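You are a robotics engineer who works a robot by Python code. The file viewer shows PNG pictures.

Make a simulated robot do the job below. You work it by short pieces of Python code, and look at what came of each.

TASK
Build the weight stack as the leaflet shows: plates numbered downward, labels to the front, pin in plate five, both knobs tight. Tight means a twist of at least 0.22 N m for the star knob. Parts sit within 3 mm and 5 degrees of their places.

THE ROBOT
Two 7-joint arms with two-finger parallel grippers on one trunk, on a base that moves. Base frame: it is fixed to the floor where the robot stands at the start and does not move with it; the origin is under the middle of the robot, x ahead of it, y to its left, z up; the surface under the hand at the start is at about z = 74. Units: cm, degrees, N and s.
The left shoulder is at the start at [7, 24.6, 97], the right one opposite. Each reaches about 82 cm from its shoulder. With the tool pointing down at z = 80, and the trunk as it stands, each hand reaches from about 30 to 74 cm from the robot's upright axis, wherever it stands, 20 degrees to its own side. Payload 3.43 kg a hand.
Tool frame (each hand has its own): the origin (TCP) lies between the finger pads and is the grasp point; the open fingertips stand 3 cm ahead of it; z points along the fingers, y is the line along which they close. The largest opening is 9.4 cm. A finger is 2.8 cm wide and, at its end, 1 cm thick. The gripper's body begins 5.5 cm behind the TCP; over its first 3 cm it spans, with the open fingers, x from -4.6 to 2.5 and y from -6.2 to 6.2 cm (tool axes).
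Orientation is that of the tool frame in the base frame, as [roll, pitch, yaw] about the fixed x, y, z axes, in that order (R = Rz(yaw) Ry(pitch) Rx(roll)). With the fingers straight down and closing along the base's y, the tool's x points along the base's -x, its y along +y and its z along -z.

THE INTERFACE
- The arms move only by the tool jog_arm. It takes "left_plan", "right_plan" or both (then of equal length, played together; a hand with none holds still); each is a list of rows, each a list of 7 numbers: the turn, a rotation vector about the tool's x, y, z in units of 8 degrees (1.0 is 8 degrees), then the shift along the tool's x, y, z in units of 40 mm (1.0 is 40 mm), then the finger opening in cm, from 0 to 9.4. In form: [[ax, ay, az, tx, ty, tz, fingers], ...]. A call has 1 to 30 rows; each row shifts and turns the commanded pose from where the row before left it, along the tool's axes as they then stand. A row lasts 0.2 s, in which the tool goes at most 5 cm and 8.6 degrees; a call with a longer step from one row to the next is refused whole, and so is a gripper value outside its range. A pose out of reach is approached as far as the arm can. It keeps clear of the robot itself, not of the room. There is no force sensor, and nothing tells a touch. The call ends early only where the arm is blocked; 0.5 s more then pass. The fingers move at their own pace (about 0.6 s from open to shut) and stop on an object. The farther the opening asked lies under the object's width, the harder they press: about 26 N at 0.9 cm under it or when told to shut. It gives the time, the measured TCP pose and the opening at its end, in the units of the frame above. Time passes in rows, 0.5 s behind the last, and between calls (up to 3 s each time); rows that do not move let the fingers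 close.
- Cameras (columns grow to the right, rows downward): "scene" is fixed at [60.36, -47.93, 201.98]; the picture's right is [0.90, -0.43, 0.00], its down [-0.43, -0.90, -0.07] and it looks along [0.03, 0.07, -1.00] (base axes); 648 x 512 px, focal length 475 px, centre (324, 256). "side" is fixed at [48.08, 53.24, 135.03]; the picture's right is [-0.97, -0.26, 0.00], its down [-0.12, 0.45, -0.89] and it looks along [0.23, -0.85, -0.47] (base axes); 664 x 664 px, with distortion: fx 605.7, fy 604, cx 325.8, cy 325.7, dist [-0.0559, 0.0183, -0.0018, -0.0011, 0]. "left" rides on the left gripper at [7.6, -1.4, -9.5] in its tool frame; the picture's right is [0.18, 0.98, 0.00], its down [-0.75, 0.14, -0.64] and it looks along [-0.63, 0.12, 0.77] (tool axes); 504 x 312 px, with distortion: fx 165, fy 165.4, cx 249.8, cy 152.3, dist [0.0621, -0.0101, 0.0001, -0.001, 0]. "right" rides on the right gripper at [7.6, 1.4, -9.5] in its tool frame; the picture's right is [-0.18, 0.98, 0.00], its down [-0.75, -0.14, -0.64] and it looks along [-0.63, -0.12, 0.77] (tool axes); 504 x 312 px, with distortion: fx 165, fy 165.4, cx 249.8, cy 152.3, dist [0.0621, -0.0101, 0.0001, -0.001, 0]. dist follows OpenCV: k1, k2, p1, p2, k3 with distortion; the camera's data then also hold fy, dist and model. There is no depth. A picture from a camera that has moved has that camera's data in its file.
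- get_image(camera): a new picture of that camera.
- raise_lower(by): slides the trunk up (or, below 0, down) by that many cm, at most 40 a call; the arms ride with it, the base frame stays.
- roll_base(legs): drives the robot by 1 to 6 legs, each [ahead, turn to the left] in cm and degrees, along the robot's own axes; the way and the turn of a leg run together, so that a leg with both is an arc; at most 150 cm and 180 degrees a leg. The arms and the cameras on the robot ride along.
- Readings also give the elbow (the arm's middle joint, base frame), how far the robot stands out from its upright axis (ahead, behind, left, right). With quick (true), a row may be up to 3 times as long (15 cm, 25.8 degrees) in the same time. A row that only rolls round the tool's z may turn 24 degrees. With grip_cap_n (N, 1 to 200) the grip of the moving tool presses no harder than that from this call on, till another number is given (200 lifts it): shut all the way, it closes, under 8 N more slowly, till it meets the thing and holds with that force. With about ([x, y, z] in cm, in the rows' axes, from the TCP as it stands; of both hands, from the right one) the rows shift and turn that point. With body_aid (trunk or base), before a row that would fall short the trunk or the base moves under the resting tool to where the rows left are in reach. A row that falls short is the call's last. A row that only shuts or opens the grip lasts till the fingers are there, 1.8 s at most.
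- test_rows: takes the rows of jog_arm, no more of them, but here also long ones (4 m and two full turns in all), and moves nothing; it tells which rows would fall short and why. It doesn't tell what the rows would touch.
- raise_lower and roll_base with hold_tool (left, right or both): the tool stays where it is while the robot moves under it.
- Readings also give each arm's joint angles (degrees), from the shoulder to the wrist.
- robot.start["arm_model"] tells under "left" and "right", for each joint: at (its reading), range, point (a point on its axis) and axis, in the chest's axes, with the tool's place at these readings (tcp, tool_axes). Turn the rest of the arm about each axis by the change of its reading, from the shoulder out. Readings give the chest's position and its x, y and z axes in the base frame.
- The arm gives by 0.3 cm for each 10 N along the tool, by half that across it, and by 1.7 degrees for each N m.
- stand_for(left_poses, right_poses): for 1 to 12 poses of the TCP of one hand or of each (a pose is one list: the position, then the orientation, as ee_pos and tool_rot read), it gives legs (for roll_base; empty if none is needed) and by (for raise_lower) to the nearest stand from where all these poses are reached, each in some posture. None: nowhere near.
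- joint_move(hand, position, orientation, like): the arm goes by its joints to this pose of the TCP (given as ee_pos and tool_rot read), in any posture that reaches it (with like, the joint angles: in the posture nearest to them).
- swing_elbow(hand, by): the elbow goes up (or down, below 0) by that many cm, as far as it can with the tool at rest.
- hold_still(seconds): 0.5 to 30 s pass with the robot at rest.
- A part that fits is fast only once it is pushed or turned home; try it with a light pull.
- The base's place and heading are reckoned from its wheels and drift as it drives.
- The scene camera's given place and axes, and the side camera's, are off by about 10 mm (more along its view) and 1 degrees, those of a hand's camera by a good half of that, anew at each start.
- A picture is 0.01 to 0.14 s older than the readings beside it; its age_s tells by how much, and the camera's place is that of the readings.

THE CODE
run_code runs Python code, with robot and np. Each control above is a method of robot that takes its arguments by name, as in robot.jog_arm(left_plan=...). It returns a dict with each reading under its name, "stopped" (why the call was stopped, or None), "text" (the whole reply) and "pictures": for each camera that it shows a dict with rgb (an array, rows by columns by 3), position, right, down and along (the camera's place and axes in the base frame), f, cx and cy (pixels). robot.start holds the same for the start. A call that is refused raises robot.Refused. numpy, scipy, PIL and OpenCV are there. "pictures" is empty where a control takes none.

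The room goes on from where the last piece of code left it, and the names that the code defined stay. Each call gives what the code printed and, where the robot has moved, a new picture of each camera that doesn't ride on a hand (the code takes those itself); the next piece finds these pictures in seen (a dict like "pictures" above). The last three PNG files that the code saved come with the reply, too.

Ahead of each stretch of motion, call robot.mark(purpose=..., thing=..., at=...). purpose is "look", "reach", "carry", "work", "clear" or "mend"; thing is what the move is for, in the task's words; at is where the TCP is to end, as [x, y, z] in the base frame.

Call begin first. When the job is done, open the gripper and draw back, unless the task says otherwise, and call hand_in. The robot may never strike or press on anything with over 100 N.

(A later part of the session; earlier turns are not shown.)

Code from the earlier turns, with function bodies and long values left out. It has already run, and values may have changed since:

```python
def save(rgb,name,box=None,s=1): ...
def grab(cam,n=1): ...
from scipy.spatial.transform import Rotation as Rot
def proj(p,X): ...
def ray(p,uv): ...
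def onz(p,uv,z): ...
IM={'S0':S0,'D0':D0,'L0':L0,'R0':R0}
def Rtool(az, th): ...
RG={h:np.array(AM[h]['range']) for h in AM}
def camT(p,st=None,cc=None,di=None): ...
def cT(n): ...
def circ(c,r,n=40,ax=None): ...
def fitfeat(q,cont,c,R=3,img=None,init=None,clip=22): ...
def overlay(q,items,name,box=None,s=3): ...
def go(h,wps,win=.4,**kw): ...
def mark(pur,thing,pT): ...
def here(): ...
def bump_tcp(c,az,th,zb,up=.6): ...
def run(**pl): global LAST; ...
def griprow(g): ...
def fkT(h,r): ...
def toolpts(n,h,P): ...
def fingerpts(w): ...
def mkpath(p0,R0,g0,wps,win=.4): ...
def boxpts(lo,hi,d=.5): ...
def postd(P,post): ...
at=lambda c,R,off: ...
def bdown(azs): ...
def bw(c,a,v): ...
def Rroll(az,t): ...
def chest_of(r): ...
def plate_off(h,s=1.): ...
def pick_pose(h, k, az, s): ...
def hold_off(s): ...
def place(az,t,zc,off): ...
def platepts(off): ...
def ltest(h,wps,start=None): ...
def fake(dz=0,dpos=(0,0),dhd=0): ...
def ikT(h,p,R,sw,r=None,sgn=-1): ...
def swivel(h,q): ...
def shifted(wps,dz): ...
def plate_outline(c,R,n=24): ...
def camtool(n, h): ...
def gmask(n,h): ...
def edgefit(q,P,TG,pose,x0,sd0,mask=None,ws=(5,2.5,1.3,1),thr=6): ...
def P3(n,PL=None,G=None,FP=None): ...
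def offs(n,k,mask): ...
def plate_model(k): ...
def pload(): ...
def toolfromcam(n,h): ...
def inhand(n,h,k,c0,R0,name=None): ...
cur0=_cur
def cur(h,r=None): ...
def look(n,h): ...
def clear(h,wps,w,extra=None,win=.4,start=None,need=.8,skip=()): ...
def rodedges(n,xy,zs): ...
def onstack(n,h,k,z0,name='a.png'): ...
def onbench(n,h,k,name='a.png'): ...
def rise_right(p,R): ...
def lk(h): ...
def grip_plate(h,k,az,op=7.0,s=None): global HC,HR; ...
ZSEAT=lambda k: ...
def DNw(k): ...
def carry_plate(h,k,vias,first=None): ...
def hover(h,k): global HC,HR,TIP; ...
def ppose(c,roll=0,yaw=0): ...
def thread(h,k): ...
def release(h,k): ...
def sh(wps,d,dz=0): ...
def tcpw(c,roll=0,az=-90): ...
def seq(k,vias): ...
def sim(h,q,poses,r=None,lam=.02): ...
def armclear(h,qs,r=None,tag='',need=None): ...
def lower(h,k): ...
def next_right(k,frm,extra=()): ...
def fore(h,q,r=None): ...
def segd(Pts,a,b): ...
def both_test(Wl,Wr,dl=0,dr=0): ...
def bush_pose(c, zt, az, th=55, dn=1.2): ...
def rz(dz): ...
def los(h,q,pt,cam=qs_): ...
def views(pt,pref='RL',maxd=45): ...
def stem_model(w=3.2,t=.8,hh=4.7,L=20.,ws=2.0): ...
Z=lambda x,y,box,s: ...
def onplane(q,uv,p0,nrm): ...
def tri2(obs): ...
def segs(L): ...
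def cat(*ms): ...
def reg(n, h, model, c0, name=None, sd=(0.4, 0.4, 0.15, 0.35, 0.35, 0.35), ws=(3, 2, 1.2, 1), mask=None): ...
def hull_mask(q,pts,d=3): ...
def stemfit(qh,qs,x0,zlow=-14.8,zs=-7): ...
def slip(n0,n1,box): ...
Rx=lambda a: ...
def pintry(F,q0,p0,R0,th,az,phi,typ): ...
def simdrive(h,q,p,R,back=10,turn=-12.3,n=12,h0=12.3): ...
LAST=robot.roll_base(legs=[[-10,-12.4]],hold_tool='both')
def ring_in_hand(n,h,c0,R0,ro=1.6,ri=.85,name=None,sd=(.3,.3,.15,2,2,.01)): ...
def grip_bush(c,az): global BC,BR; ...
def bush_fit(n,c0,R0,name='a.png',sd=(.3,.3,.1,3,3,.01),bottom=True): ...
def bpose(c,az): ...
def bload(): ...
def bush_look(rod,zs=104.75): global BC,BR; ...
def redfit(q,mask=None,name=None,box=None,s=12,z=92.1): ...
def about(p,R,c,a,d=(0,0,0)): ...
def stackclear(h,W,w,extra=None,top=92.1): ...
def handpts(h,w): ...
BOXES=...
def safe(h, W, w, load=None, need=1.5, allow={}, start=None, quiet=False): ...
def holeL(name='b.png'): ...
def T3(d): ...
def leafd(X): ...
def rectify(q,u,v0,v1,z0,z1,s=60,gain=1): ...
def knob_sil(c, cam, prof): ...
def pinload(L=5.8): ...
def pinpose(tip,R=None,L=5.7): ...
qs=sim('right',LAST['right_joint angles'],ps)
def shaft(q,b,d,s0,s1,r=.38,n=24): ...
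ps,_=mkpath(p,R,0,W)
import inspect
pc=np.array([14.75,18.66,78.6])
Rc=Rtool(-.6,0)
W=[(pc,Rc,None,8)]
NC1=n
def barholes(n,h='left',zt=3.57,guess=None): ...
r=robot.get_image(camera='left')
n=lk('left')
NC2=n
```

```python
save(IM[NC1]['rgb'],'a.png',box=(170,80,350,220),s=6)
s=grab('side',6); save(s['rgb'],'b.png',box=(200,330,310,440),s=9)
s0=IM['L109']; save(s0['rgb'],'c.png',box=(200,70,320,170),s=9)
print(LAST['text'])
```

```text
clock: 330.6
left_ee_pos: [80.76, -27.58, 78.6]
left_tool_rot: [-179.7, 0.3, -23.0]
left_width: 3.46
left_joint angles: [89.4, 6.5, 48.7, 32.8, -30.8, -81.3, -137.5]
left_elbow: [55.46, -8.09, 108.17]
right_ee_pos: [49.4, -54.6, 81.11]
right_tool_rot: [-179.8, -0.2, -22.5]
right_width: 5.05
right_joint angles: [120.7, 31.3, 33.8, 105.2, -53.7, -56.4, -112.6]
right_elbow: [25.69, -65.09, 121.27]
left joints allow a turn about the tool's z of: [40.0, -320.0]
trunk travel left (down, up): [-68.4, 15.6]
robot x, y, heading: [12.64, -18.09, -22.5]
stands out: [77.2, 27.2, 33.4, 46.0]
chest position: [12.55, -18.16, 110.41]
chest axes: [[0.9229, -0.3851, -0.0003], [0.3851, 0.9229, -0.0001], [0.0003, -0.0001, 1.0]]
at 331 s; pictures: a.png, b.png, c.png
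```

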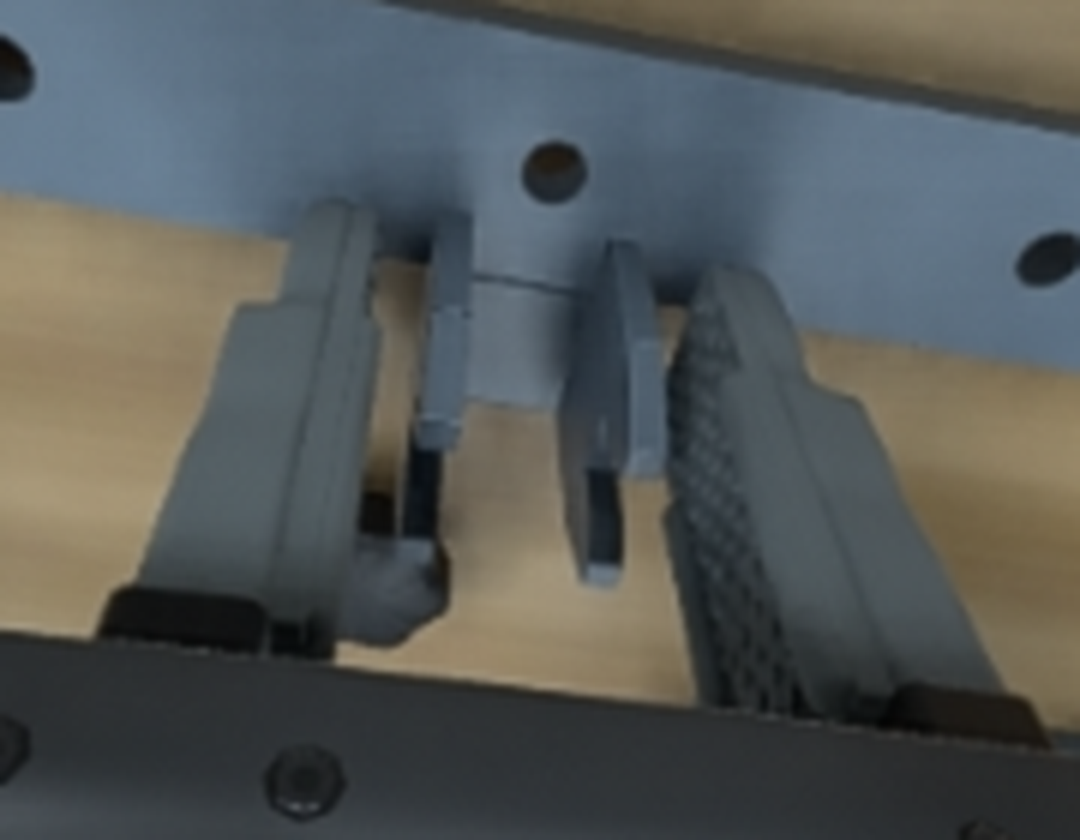

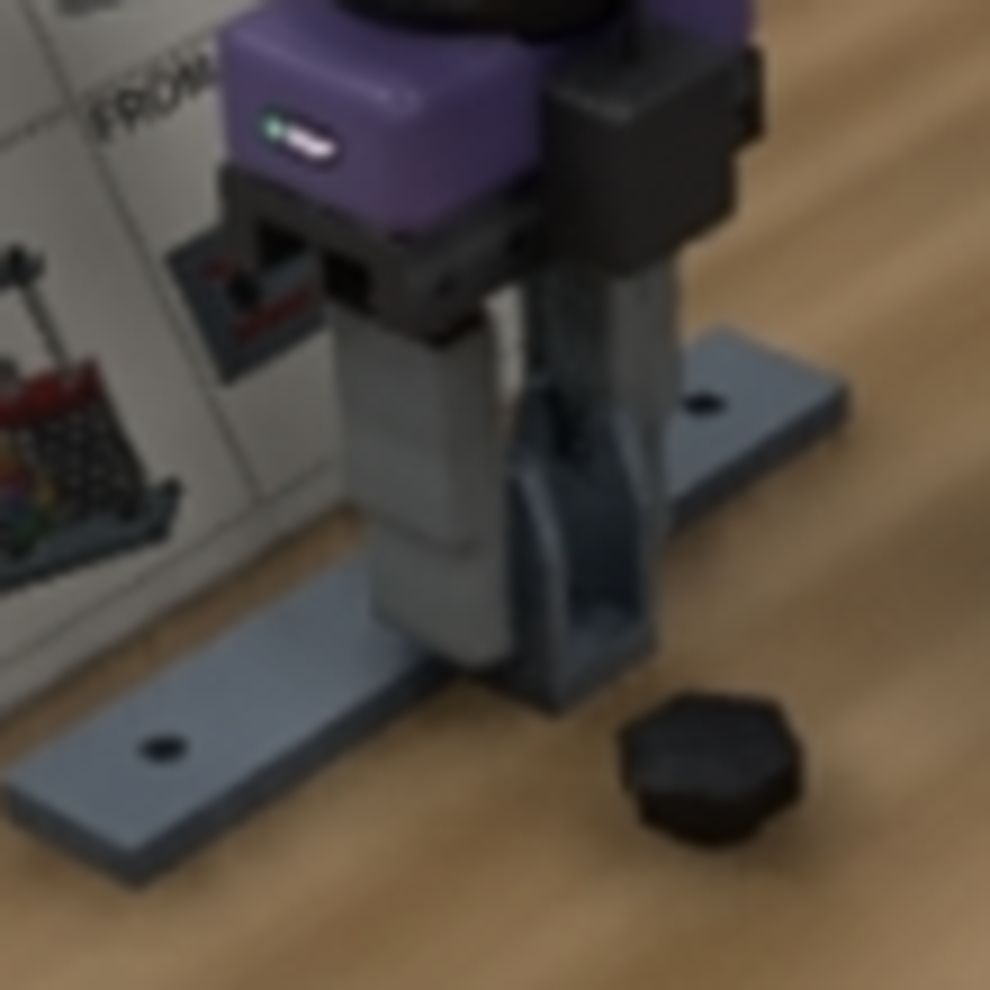

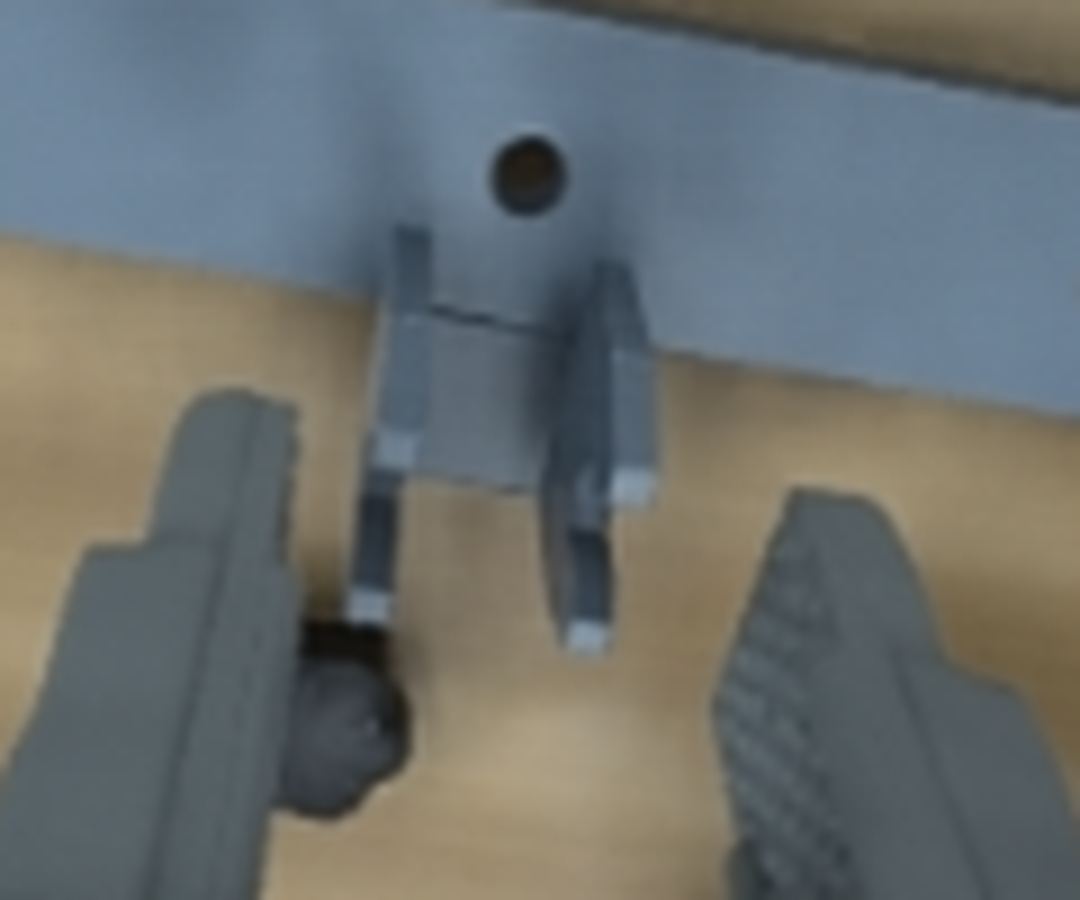

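```python
q=camtool(NC2,'left'); box=(170,80,350,220)
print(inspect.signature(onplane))
def onx(q,uv,x):
    d=ray(q,uv); d=np.atleast_2d(d)[0]; o=q['position']; return o+d*(x-o[0])/d[0]
for nm,xy in dict(stepL_tip=(410,320),stepL_rear=(428,324),stepR_tip=(700,365),stepR_rear=(678,368),tipL=(420,213),tipR=(668,260),outL=(292,316),outR=(808,392),rearL=(420,630),rearR=(735,690)).items():
    print(nm,onx(q,Z(*xy,box,6),1.4).round(2))
def ony(q,uv,y):
    d=ray(q,uv); d=np.atleast_2d(d)[0]; o=q['position']; return o+d*(y-o[1])/d[1]
for nm,xy in dict(prongR_far=(603,575),prongR_near=(645,468),prongL_far=(425,550),prongL_near=(440,435)).items():
    print(nm,onz(q,Z(*xy,box,6),-.75).round(2))
```

```text
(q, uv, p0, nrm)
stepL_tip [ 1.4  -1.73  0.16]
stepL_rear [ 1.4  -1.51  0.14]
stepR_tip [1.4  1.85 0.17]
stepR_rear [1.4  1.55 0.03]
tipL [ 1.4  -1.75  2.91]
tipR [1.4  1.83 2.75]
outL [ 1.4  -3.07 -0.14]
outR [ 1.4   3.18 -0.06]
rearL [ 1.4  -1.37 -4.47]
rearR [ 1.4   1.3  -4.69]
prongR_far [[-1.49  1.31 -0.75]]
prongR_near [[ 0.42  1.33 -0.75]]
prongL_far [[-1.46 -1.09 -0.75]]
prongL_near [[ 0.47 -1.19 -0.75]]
at 331 s; pictures: none, as the robot has not moved
```

```python
pc=np.array([14.75,18.66,79.75])
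mark('mend','crossbar',pc)
run(left=[[0.]*6+[4.2],[0,0,0,0,0,0,4.2],[0,0,0,0,.08/4,-.6/4,4.2],[0,0,0,0,0,-.55/4,4.2]])
run(left=griprow(0.))
n=lk('left'); NC2=n; print(n); save(IM[n]['rgb'],'a.png',box=(110,40,400,220),s=4)
h2=barholes(NC2,zt=4.72)
```

```text
rows 4 t 332.4 chest z 110.42
left T [14.84 18.67 79.72] z-axis [-0.01  0.01 -1.  ] y-axis [-0.01 -1.   -0.01] w 4.24 q [91.1, 7.2, 48.6, 34.6, -30.3, -82.0, -136.6] elb [-16.  27. 109.]
rows 1 t 333.1 chest z 110.42
left T [14.86 18.71 79.74] z-axis [-0.01  0.   -1.  ] y-axis [-0.01 -1.   -0.  ] w 2.98 q [91.0, 7.2, 48.7, 34.4, -30.2, -82.0, -136.8] elb [-16.  27. 109.]
L113
[ 2.02 -7.44  4.72] [174.81  86.63] -0.2 1.0
[2.01 0.08 4.72] [261.32 103.13] -0.06 1.0
[2.01 7.62 4.72] [338.92 116.44] -0.1 1.0
len 15.058 yaw 0.07
at 333 s; pictures: scene, side, a.png
```

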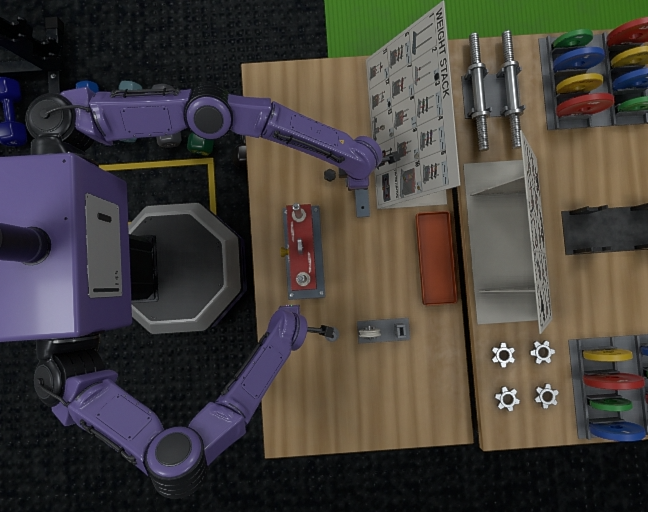

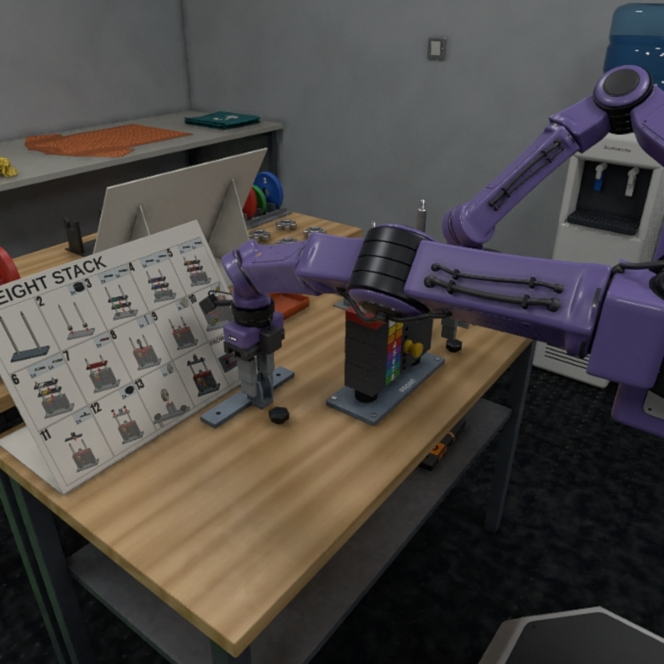

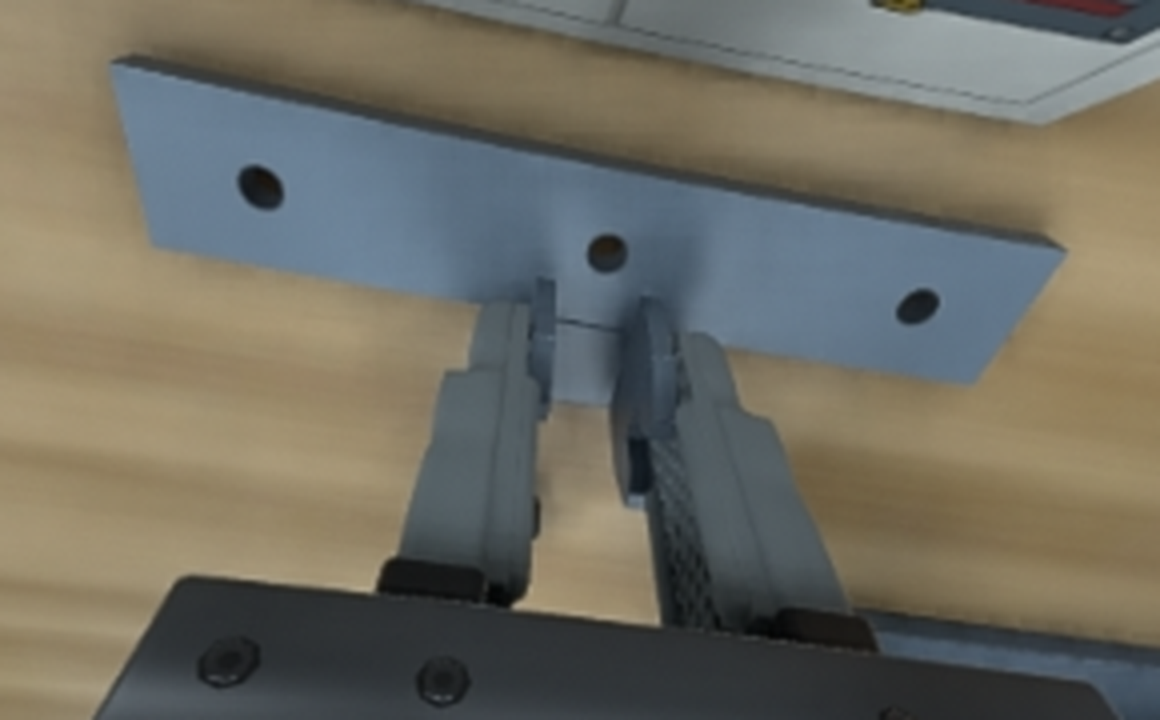

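```python
print(RG['left'].T, RG['right'].T)
qL=np.array(LAST['left_joint angles']); qR=np.array(LAST['right_joint angles'])
print(fore('left',qL))
BARP=np.vstack([boxpts([.31,-9.82,4.68],[3.71,9.98,5.7]),boxpts([-2.3,-1.4,.4],[1.2,1.55,5.7])])
p,R=cur('left')
W=[(np.array([14.6,18.7,83.5]),Rtool(-.6,0),None,12),(np.array([13,19.5,94]),Rtool(45,0),None,20),(np.array([11.5,18.5,107]),Rtool(115,0),None,20),(np.array([8.5,13.5,114.5]),Rtool(160,0),None,20),(np.array([2.05,-.08,113.8]),Rtool(180,0),None,14)]
safe('left',W,3.,load=BARP,need=1.0,allow={'load-table':-1})
ltest('left',W+[(np.array([2.05,0,110.4]),Rtool(180,0))])
ps,gs=mkpath(p,R,0.,W); print(len(ps))
qs=sim('left',qL,ps); armclear('left',qs)
for x in qs[::4]+[qs[-1]]: print(x.round(0))
print(los('left',qs[-1],np.array([0,7.5,106.])),los('left',qs[-1],np.array([0,-7.5,106.])))
```

```text
[[ -66.  -23. -147.    2. -164. -164. -172.]
 [ 170.  147.  147.  144.  164.  164.  172.]] [[ -66.  -23. -147.    2. -164. -164. -172.]
 [ 170.  147.  147.  144.  164.  164.  172.]]
(array([14.91, 18.65, 98.66]), array([-15.84,  27.33, 108.98]), array([-44.87,  26.01, 110.43]))
gaps {'fingers-table': (2.86, 0), 'load-knobL': (2.08, 2), 'load-table': (0.13, 0), 'load-leaflet': (1.4, 0), 'load-rodL': (0.38, 23), 'load-rodR': (1.4, 32)}
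Traceback (most recent call last):
  File "code165", line 7, in <module>
    safe('left',W,3.,load=BARP,need=1.0,allow={'load-table':-1})
    ~~~~^^^^^^^^^^^^^^^^^^^^^^^^^^^^^^^^^^^^^^^^^^^^^^^^^^^^^^^^
RuntimeError: too close: {'load-rodL': (0.38, 23)}
at 333 s; pictures: none, as the robot has not moved
```

```python
W=[(np.array([14.4,18.7,83.5]),Rtool(-.6,0),None,12),(np.array([13,20,94]),Rtool(45,0),None,20),(np.array([12,20.5,107]),Rtool(115,0),None,20),(np.array([10.5,18,115]),Rtool(155,0),None,20),(np.array([4,3,115.2]),Rtool(180,0),None,20),(np.array([2.05,-.08,113.8]),Rtool(180,0),None,10)]
safe('left',W,3.,load=BARP,need=1.0,allow={'load-table':-1})
ltest('left',W+[(np.array([2.05,0,110.4]),Rtool(180,0))])
ps,gs=mkpath(p,R,0.,W); print(len(ps))
qs=sim('left',qL,ps); armclear('left',qs)
for x in qs[::4]+[qs[-1]]: print(x.round(0))
print(fore('left',qs[-1]))
print(los('left',qs[-1],np.array([0,7.5,106.])),los('left',qs[-1],np.array([0,-7.5,106.])))
```

```text
gaps {'fingers-table': (2.86, 0), 'load-knobL': (2.0, 2), 'load-table': (0.13, 0), 'load-leaflet': (1.41, 0), 'load-rodL': (1.4, 32), 'load-rodR': (1.4, 32)}
left every row is in reach
31
 arm {} joint margin [ 25.   7.  98.  34. 134.  49.  36.] end q [ 145.  -16.   27.   55.   30. -106.   64.] elb [-27.  17. 131.]
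[  92.    8.   49.   36.  -30.  -82. -136.]
[ 104.   13.   46.   49.  -26.  -84. -115.]
[114.  14.  41.  54. -18. -88. -84.]
[121.  12.  36.  54.  -9. -93. -56.]
[ 127.    9.   31.   51.    1. -100.  -27.]
[ 131.    5.   26.   46.   13. -109.    5.]
[ 137.   -2.   24.   46.   23. -113.   38.]
[ 144.  -14.   26.   53.   30. -108.   64.]
[ 145.  -16.   27.   55.   30. -106.   64.]
(array([  2.05,  -0.08, 132.8 ]), array([-26.9 ,  16.88, 131.42]), array([-44.87,  26.01, 110.43]))
(np.float64(24.1), np.float64(22.8), np.float64(24.5)) (np.float64(18.9), np.float64(17.6), np.float64(19.4))
at 333 s; pictures: scene, side
```

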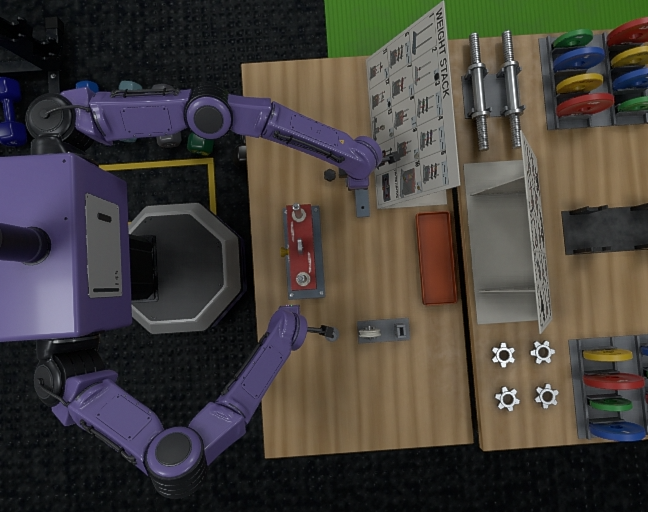

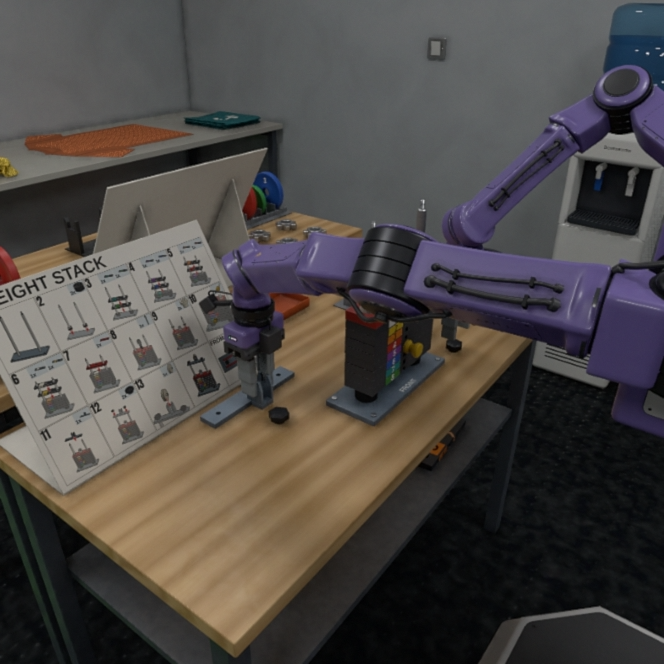

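```python
W=[(np.array([14.3,18.7,83.5]),Rtool(-.6,0),None,10),(np.array([13,20,94]),Rtool(45,0),None,20),(np.array([12,20.5,107]),Rtool(115,0),None,20),(np.array([10.5,17,114.5]),Rtool(158,0),None,20),(np.array([7,3,114.5]),Rtool(180,0),None,20),(np.array([5.3,-.08,113.5]),Rtool(180,0),None,10)]
safe('left',W,3.,load=BARP,need=1.3,allow={'load-table':-1})
ps,gs=mkpath(p,R,0.,W); print(len(ps)); armclear('left',sim('left',qL,ps),need=1.5)
mark('carry','crossbar',[2.05,0,110.5])
go('left',W)
n=lk('left'); NC3=n; print(n); save(IM[n]['rgb'],'a.png',s=2.5)
h3=barholes(NC3,zt=4.72)
```

```text
gaps {'fingers-table': (2.85, 0), 'load-knobL': (1.96, 2), 'load-table': (0.11, 0), 'load-leaflet': (1.4, 0), 'load-rodL': (1.36, 32), 'load-rodR': (1.36, 32)}
31
 arm {} joint margin [ 36.   7.  98.  34. 134.  48.  36.] end q [ 134.  -16.   29.   40.   27. -114.   69.] elb [-23.  17. 128.]
rows 31 t 341.2 chest z 110.35
left T [  5.1   -0.16 113.45] z-axis [-0.  0. -1.] y-axis [0. 1. 0.] w 2.98 q [135.4, -17.3, 25.6, 40.3, 31.0, -113.8, 67.2] elb [-24.  16. 128.]
L114
[ 2.02 -7.44  4.72] [174.79  86.74] 0.02 0.9
[2.02 0.06 4.72] [261.19 102.99] -0.01 0.875
[2.01 7.6  4.72] [338.73 116.37] -0.11 0.775
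len 15.039 yaw 0.02
at 341 s; pictures: scene, side, a.png
```

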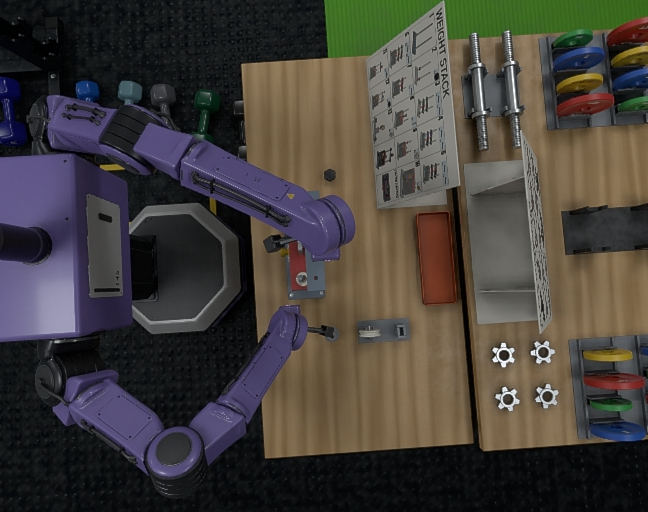

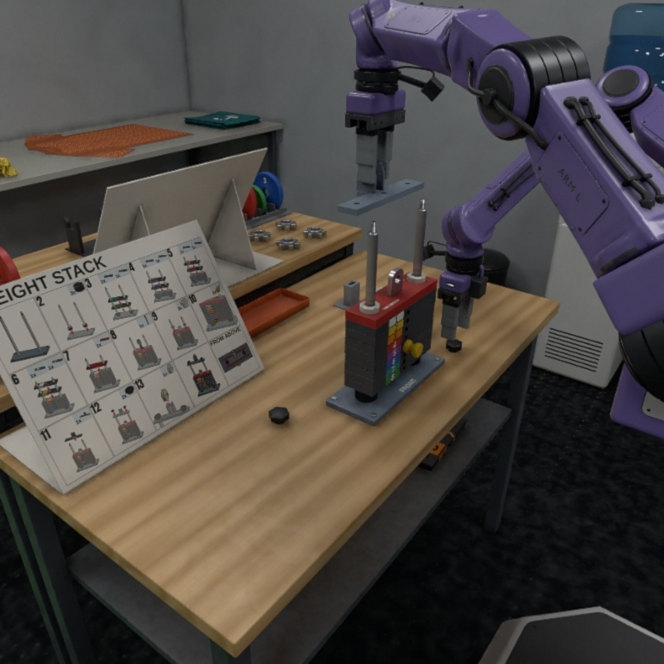

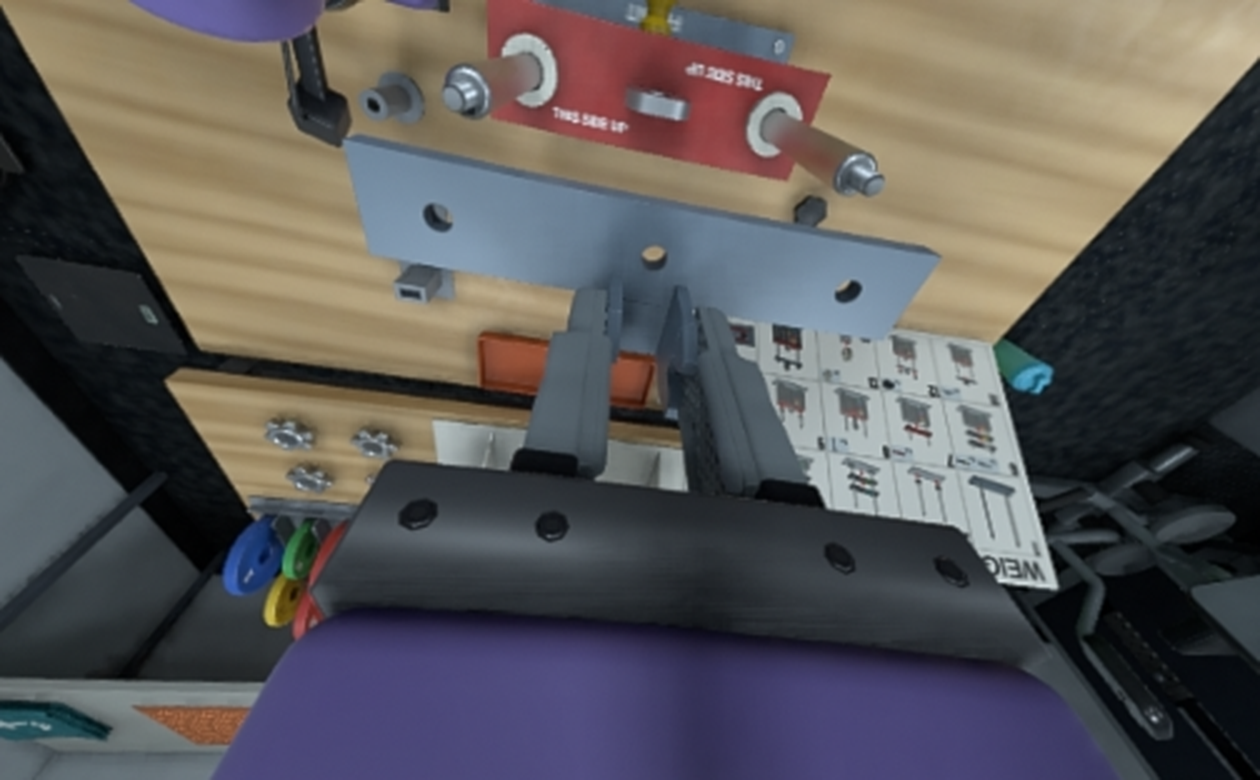

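```python
q=cT(NC3); qt=camtool(NC3,'left'); p,R=cur('left'); print(p,Rot.from_matrix(Rtool(180,0).T@R).as_rotvec(degrees=True))
its=[]
for v in(7.5,-7.5):
    for z,r_ in((106.6,.37),(104.75,.8),(93.0,1.6)):
        its.append((proj(q,circ(np.array([0,v,z]),r_)[0]),'lime'))
overlay(q,its,'a.png',box=(170,10,230,55),s=16)
overlay(q,its,'b.png',box=(295,35,360,85),s=15)
S1=grab('side',8); S1n=S1; save(S1['rgb'],'c.png',box=(330,170,440,245),s=10)
```

```text
[  5.13  -0.17 113.36] [-0.1   0.05  0.16]
at 341 s; pictures: a.png, b.png, c.png
```

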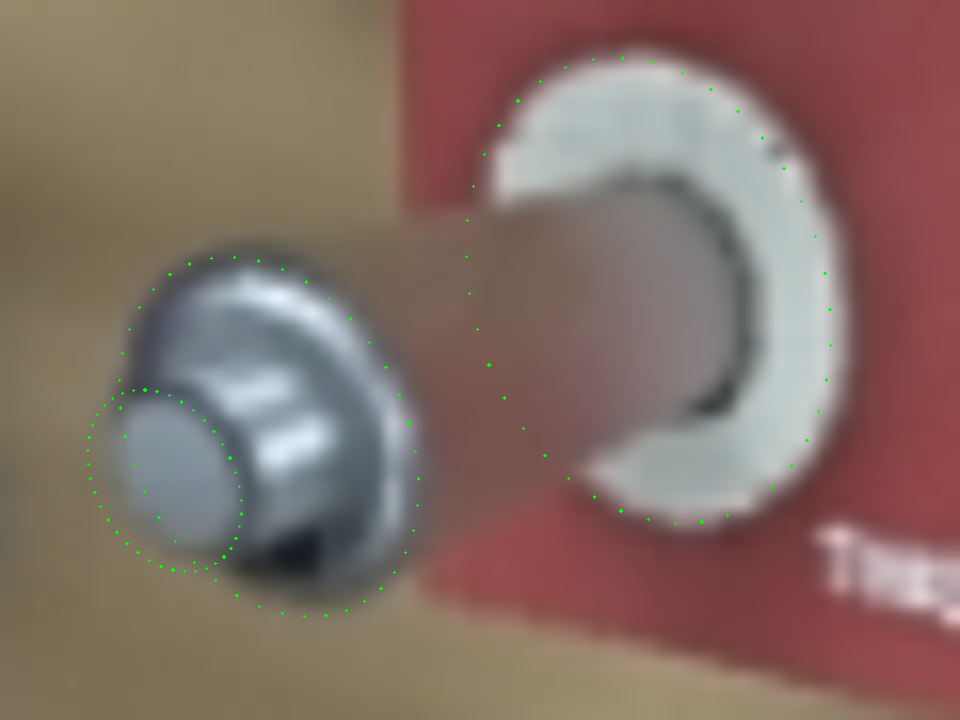

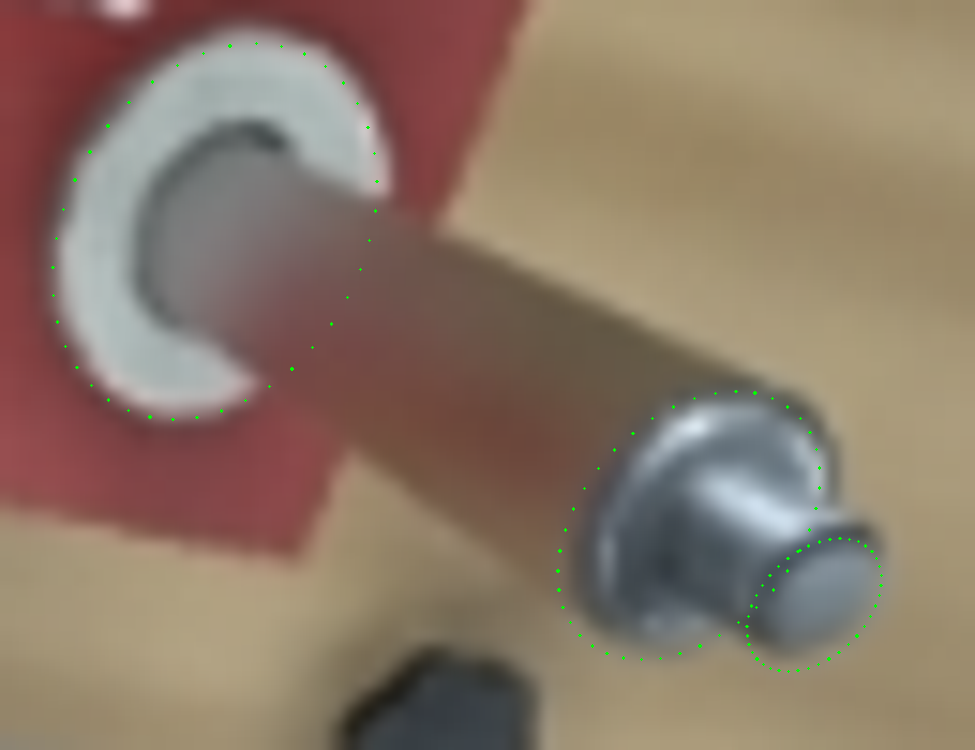

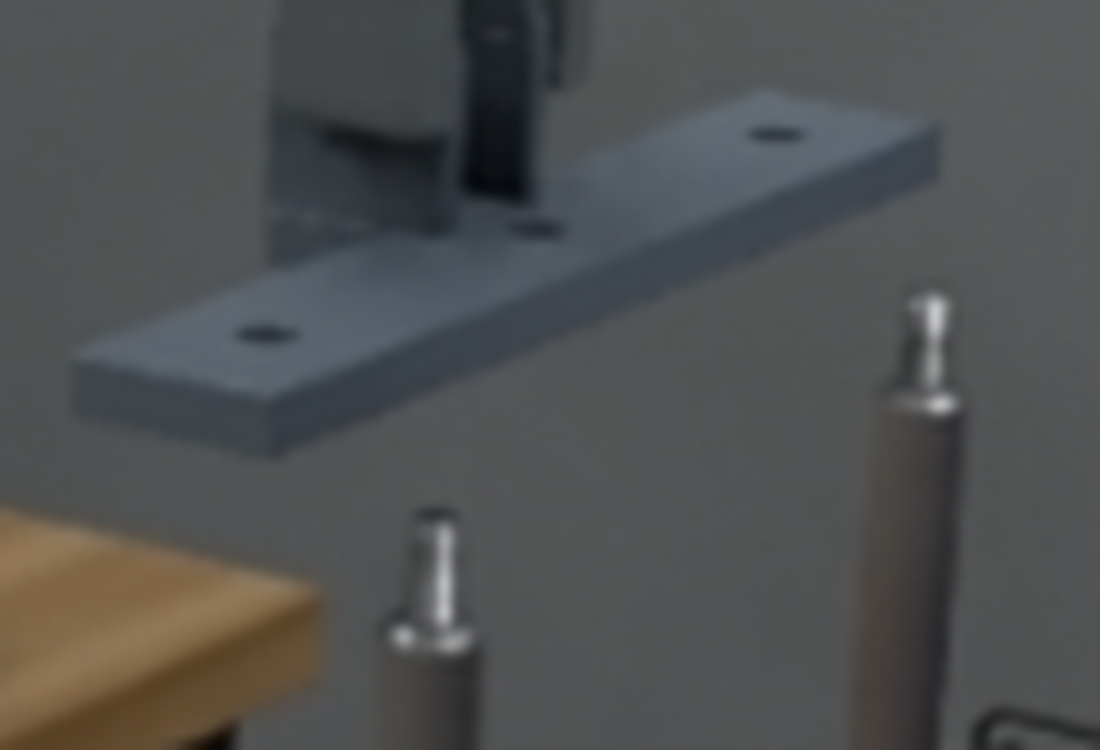

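```python
tR=Z(180,470,(170,10,230,55),16); tL=Z(822,595,(295,35,360,85),15)
for zt in(6.6,6.8,7.0):
    a=onz(qt,tR,zt)[0]; b=onz(qt,tL,zt)[0]; print(zt,a.round(2),b.round(2),'len',np.linalg.norm(a-b).round(3),'mid',((a+b)/2).round(2),'yaw',np.degrees(np.arctan2(a[0]-b[0],b[1]-a[1])).round(2))
print(onz(q,tR,106.6),onz(q,tL,106.6))
# side camera: holes and tips
sb=(330,170,440,245); S=camT(S1)
hs=[Z(267,334,sb,10),Z(537,229,sb,10),Z(777,134,sb,10)]; ts=[Z(436,515,sb,10),Z(930,292,sb,10)]
for uv,v in zip(hs,(7.5,0,-7.5)): print('hole',onplane(S,uv,np.array([0,v-.1,0]),np.array([0,1.,0])).round(2))
for uv,v in zip(ts,(7.5,-7.5)): print('tip',onplane(S,uv,np.array([0,v,0]),np.array([0,1.,0])).round(2))
print('pred holes',(h3@R.T+p).round(2))
```

```text
6.6 [ 5.2  -7.24  6.6 ] [5.25 7.58 6.6 ] len 14.814 mid [5.23 0.17 6.6 ] yaw -0.16
6.8 [ 5.17 -7.3   6.8 ] [5.22 7.7  6.8 ] len 14.995 mid [5.19 0.2  6.8 ] yaw -0.16
7.0 [ 5.14 -7.36  7.  ] [5.18 7.81 7.  ] len 15.175 mid [5.16 0.22 7.  ] yaw -0.16
[[ -0.07  -7.42 106.6 ]] [[ -0.07   7.51 106.6 ]]
hole [  3.12   7.4  108.82]
hole [  3.1   -0.1  108.78]
hole [  3.1   -7.6  108.76]
tip [ -0.05   7.5  106.68]
tip [ -0.04  -7.5  106.65]
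pred holes [[  3.09  -7.6  108.63]
 [  3.11  -0.1  108.64]
 [  3.14   7.44 108.66]]
at 341 s; pictures: none, as the robot has not moved
```

```python
run(left=[[0,0,0,1.2/4,.04/4,0,0],[0,0,0,1.2/4,.05/4,.2/4,0],[0,0,0,.77/4,.03/4,.45/4,0]])
n=lk('left'); NC4=n; print(n); save(IM[n]['rgb'],'a.png',box=(120,20,400,170),s=4.5)
S2=grab('side',8); save(S2['rgb'],'c.png',box=(340,175,450,250),s=10)
C2=grab('scene',8); save(C2['rgb'],'b.png',box=(270,240,340,310),s=12)
```

```text
rows 3 t 342.4 chest z 110.37
left T [  2.12  -0.01 112.74] z-axis [-0.  0. -1.] y-axis [0. 1. 0.] w 2.98 q [143.8, -12.8, 31.1, 57.2, 23.6, -103.5, 65.5] elb [-26.  18. 131.]
L115
at 342 s; pictures: scene, side, a.png, c.png, b.png
```

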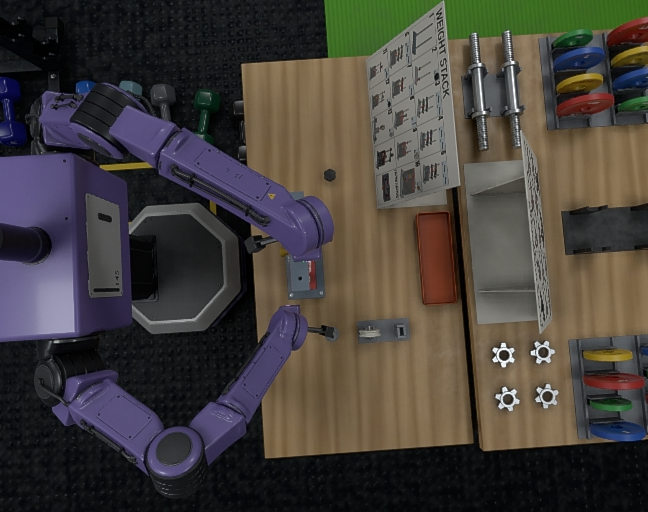

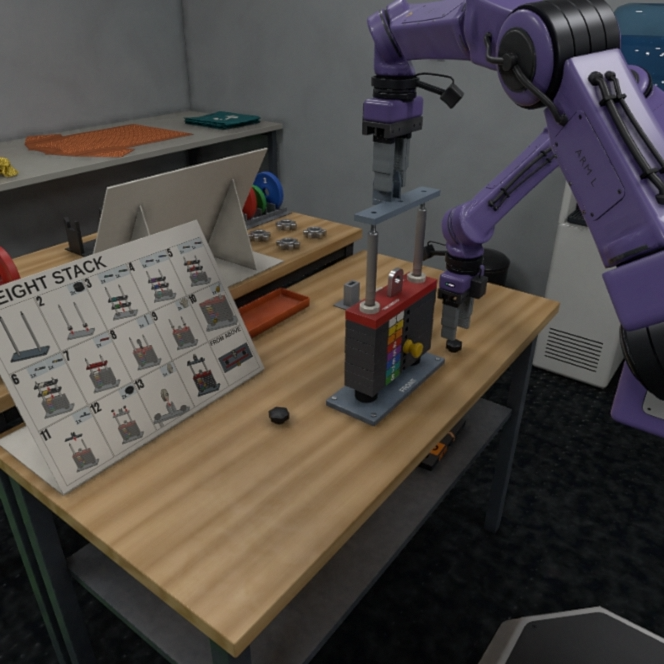

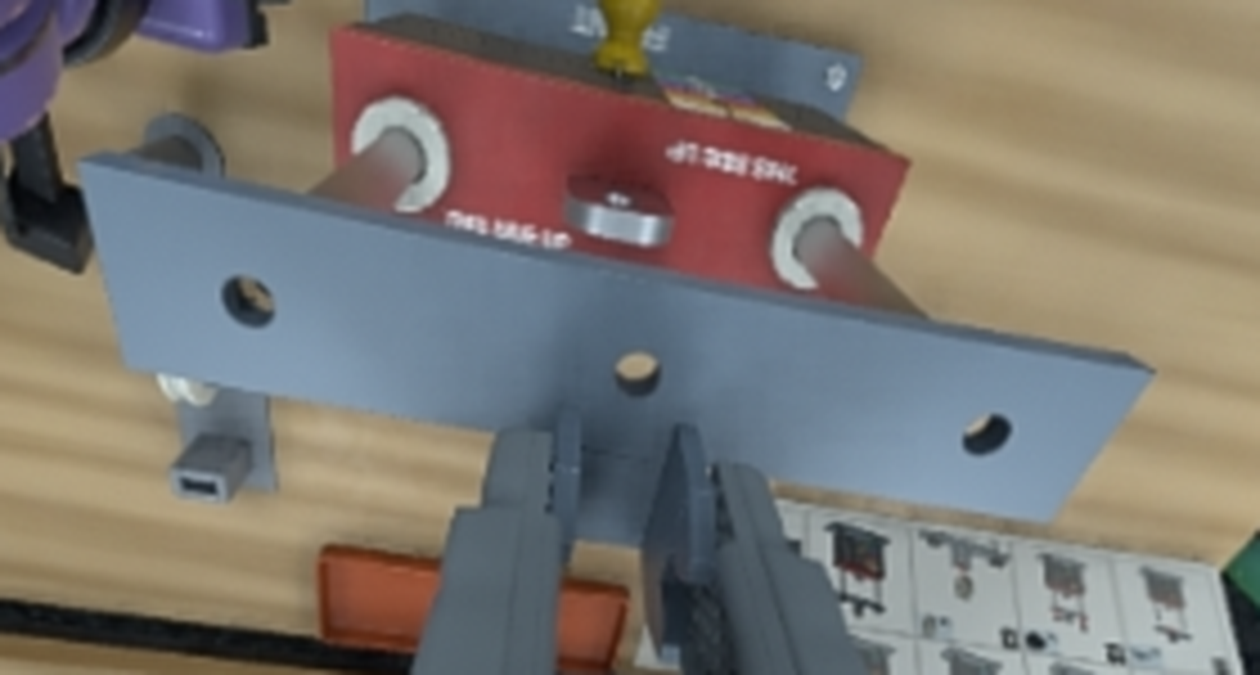

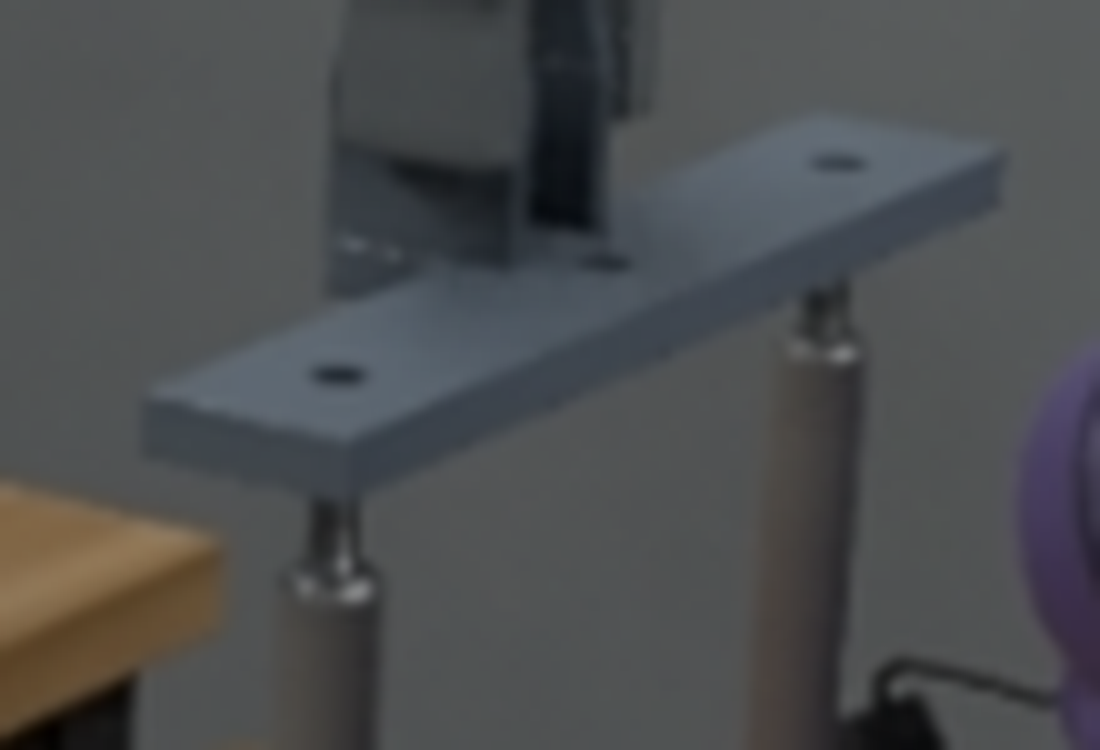

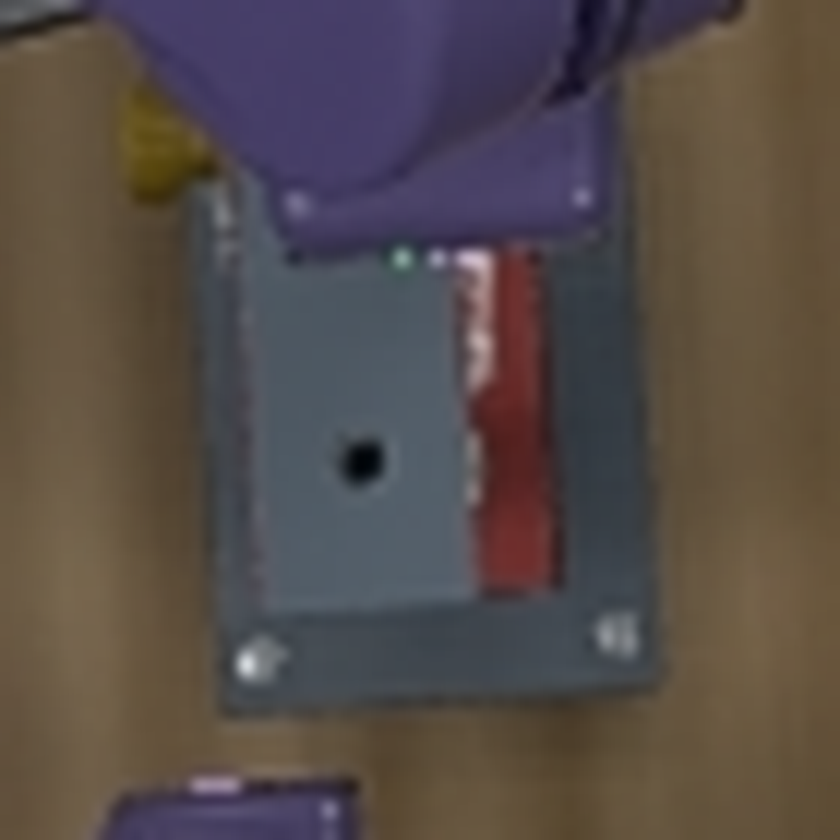

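```python
sb=(340,175,450,250); S=camT(S2)
for uv,v in zip([Z(338,374,sb,10),Z(605,262,sb,10),Z(838,162,sb,10)],(7.5,0,-7.5)): print('hole',onplane(S,uv,np.array([0,v,0]),np.array([0,1.,0])).round(2))
def bushes(n):
    q=cT(n); qt=camtool(n,'left'); out=[]
    for v in(-7.5,7.5):
        c=np.array([0,v,93.]); f=fitfeat(q,circ(c,1.6),c,R=3); out.append(f['uv'])
    # depth from their spacing
    from scipy.optimize import brentq
    zt=brentq(lambda z:np.linalg.norm(onz(qt,out[0],z)-onz(qt,out[1],z))-15,10,30)
    a,b=onz(qt,out[0],zt)[0],onz(qt,out[1],zt)[0]; print(n,'tool',a.round(2),b.round(2),'mid',((a+b)/2).round(2),'T',[onz(q,o,93.).round(2) for o in out]); return out
b3=bushes(NC3); b4=bushes(NC4)
for n,b,zt in((NC3,b3,20.4),(NC4,b4,19.75)):
    qt=camtool(n,'left'); print([onz(qt,o,zt).round(2) for o in b])
print(cur('left')[0],Rot.from_matrix(Rtool(180,0).T@cur('left')[1]).as_rotvec(degrees=True))
```

```text
hole [ -0.02   7.5  108.07]
hole [ -0.09   0.   108.04]
hole [ -0.07  -7.5  108.  ]
L114 tool [ 5.14 -7.28 20.5 ] [ 5.21  7.72 20.5 ] mid [ 5.17  0.22 20.5 ] T [array([[-0.05, -7.38, 93.  ]]), array([[-0.08,  7.54, 93.  ]])]
L115 tool [ 1.96 -7.47 19.85] [ 2.06  7.53 19.85] mid [ 2.01  0.03 19.85] T [array([[-0.01, -7.41, 93.  ]]), array([[-0.08,  7.61, 93.  ]])]
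[array([[ 5.14, -7.27, 20.4 ]]), array([[ 5.22,  7.68, 20.4 ]])]
[array([[ 1.98, -7.45, 19.75]]), array([[ 2.08,  7.5 , 19.75]])]
[  2.     0.04 112.84] [-0.01  0.01  0.09]
at 342 s; pictures: none, as the robot has not moved
```

```python
z0=cur0('left')[0][2]
run(left=[[0,0,0,0,-.05/4,.35/4,0],[0,0,0,0,0,.4/4,0],[0,0,0,0,0,.4/4,0]])
n=lk('left'); NC5=n; b5=bushes(n); h5=barholes(n,zt=4.72)
dz=z0-cur0('left')[0][2]; print('down',dz)
if dz>.95 and np.abs(h5-h3).max()<.12:
    run(left=[[0,0,0,0,0,.5/4,0],[0,0,0,0,0,.4/4,0],[0,0,0,0,0,.3/4,0]])
    n=lk('left'); NC6=n; b6=bushes(n); print('down',z0-cur0('left')[0][2])
save(IM[n]['rgb'],'a.png',box=(120,20,400,170),s=4.5)
S3=grab('side',8); save(S3['rgb'],'c.png',box=(340,175,450,250),s=10)
```

```text
rows 3 t 343.4 chest z 110.37
left T [  2.03  -0.02 111.68] z-axis [-0.  0. -1.] y-axis [0. 1. 0.] w 2.98 q [143.5, -13.0, 30.8, 58.7, 22.6, -101.1, 64.4] elb [-26.  18. 132.]
L116 tool [ 2.02 -7.35 18.74] [ 2.09  7.65 18.74] mid [ 2.05  0.15 18.74] T [array([[-0.12, -7.35, 93.  ]]), array([[-0.14,  7.61, 93.  ]])]
[ 2.01 -7.45  4.72] [174.78  86.81] -0.11 0.85
[2.02 0.06 4.72] [261.15 103.02] -0.01 0.9
[2.04 7.59 4.72] [338.86 116.1 ] 0.04 0.8
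len 15.038 yaw -0.11
down 1.059999999999988
rows 3 t 344.2 chest z 110.45
left T [  1.99  -0.03 110.68] z-axis [-0. -0. -1.] y-axis [ 0.  1. -0.] w 2.98 q [143.5, -12.9, 30.5, 60.3, 21.8, -98.8, 63.5] elb [-26.  18. 131.]
L117 tool [ 2.01 -7.32 17.89] [ 2.12  7.68 17.89] mid [ 2.06  0.18 17.89] T [array([[-0.13, -7.28, 93.  ]]), array([[-0.23,  7.62, 93.  ]])]
down 2.059999999999988
at 344 s; pictures: scene, side, a.png, c.png
```

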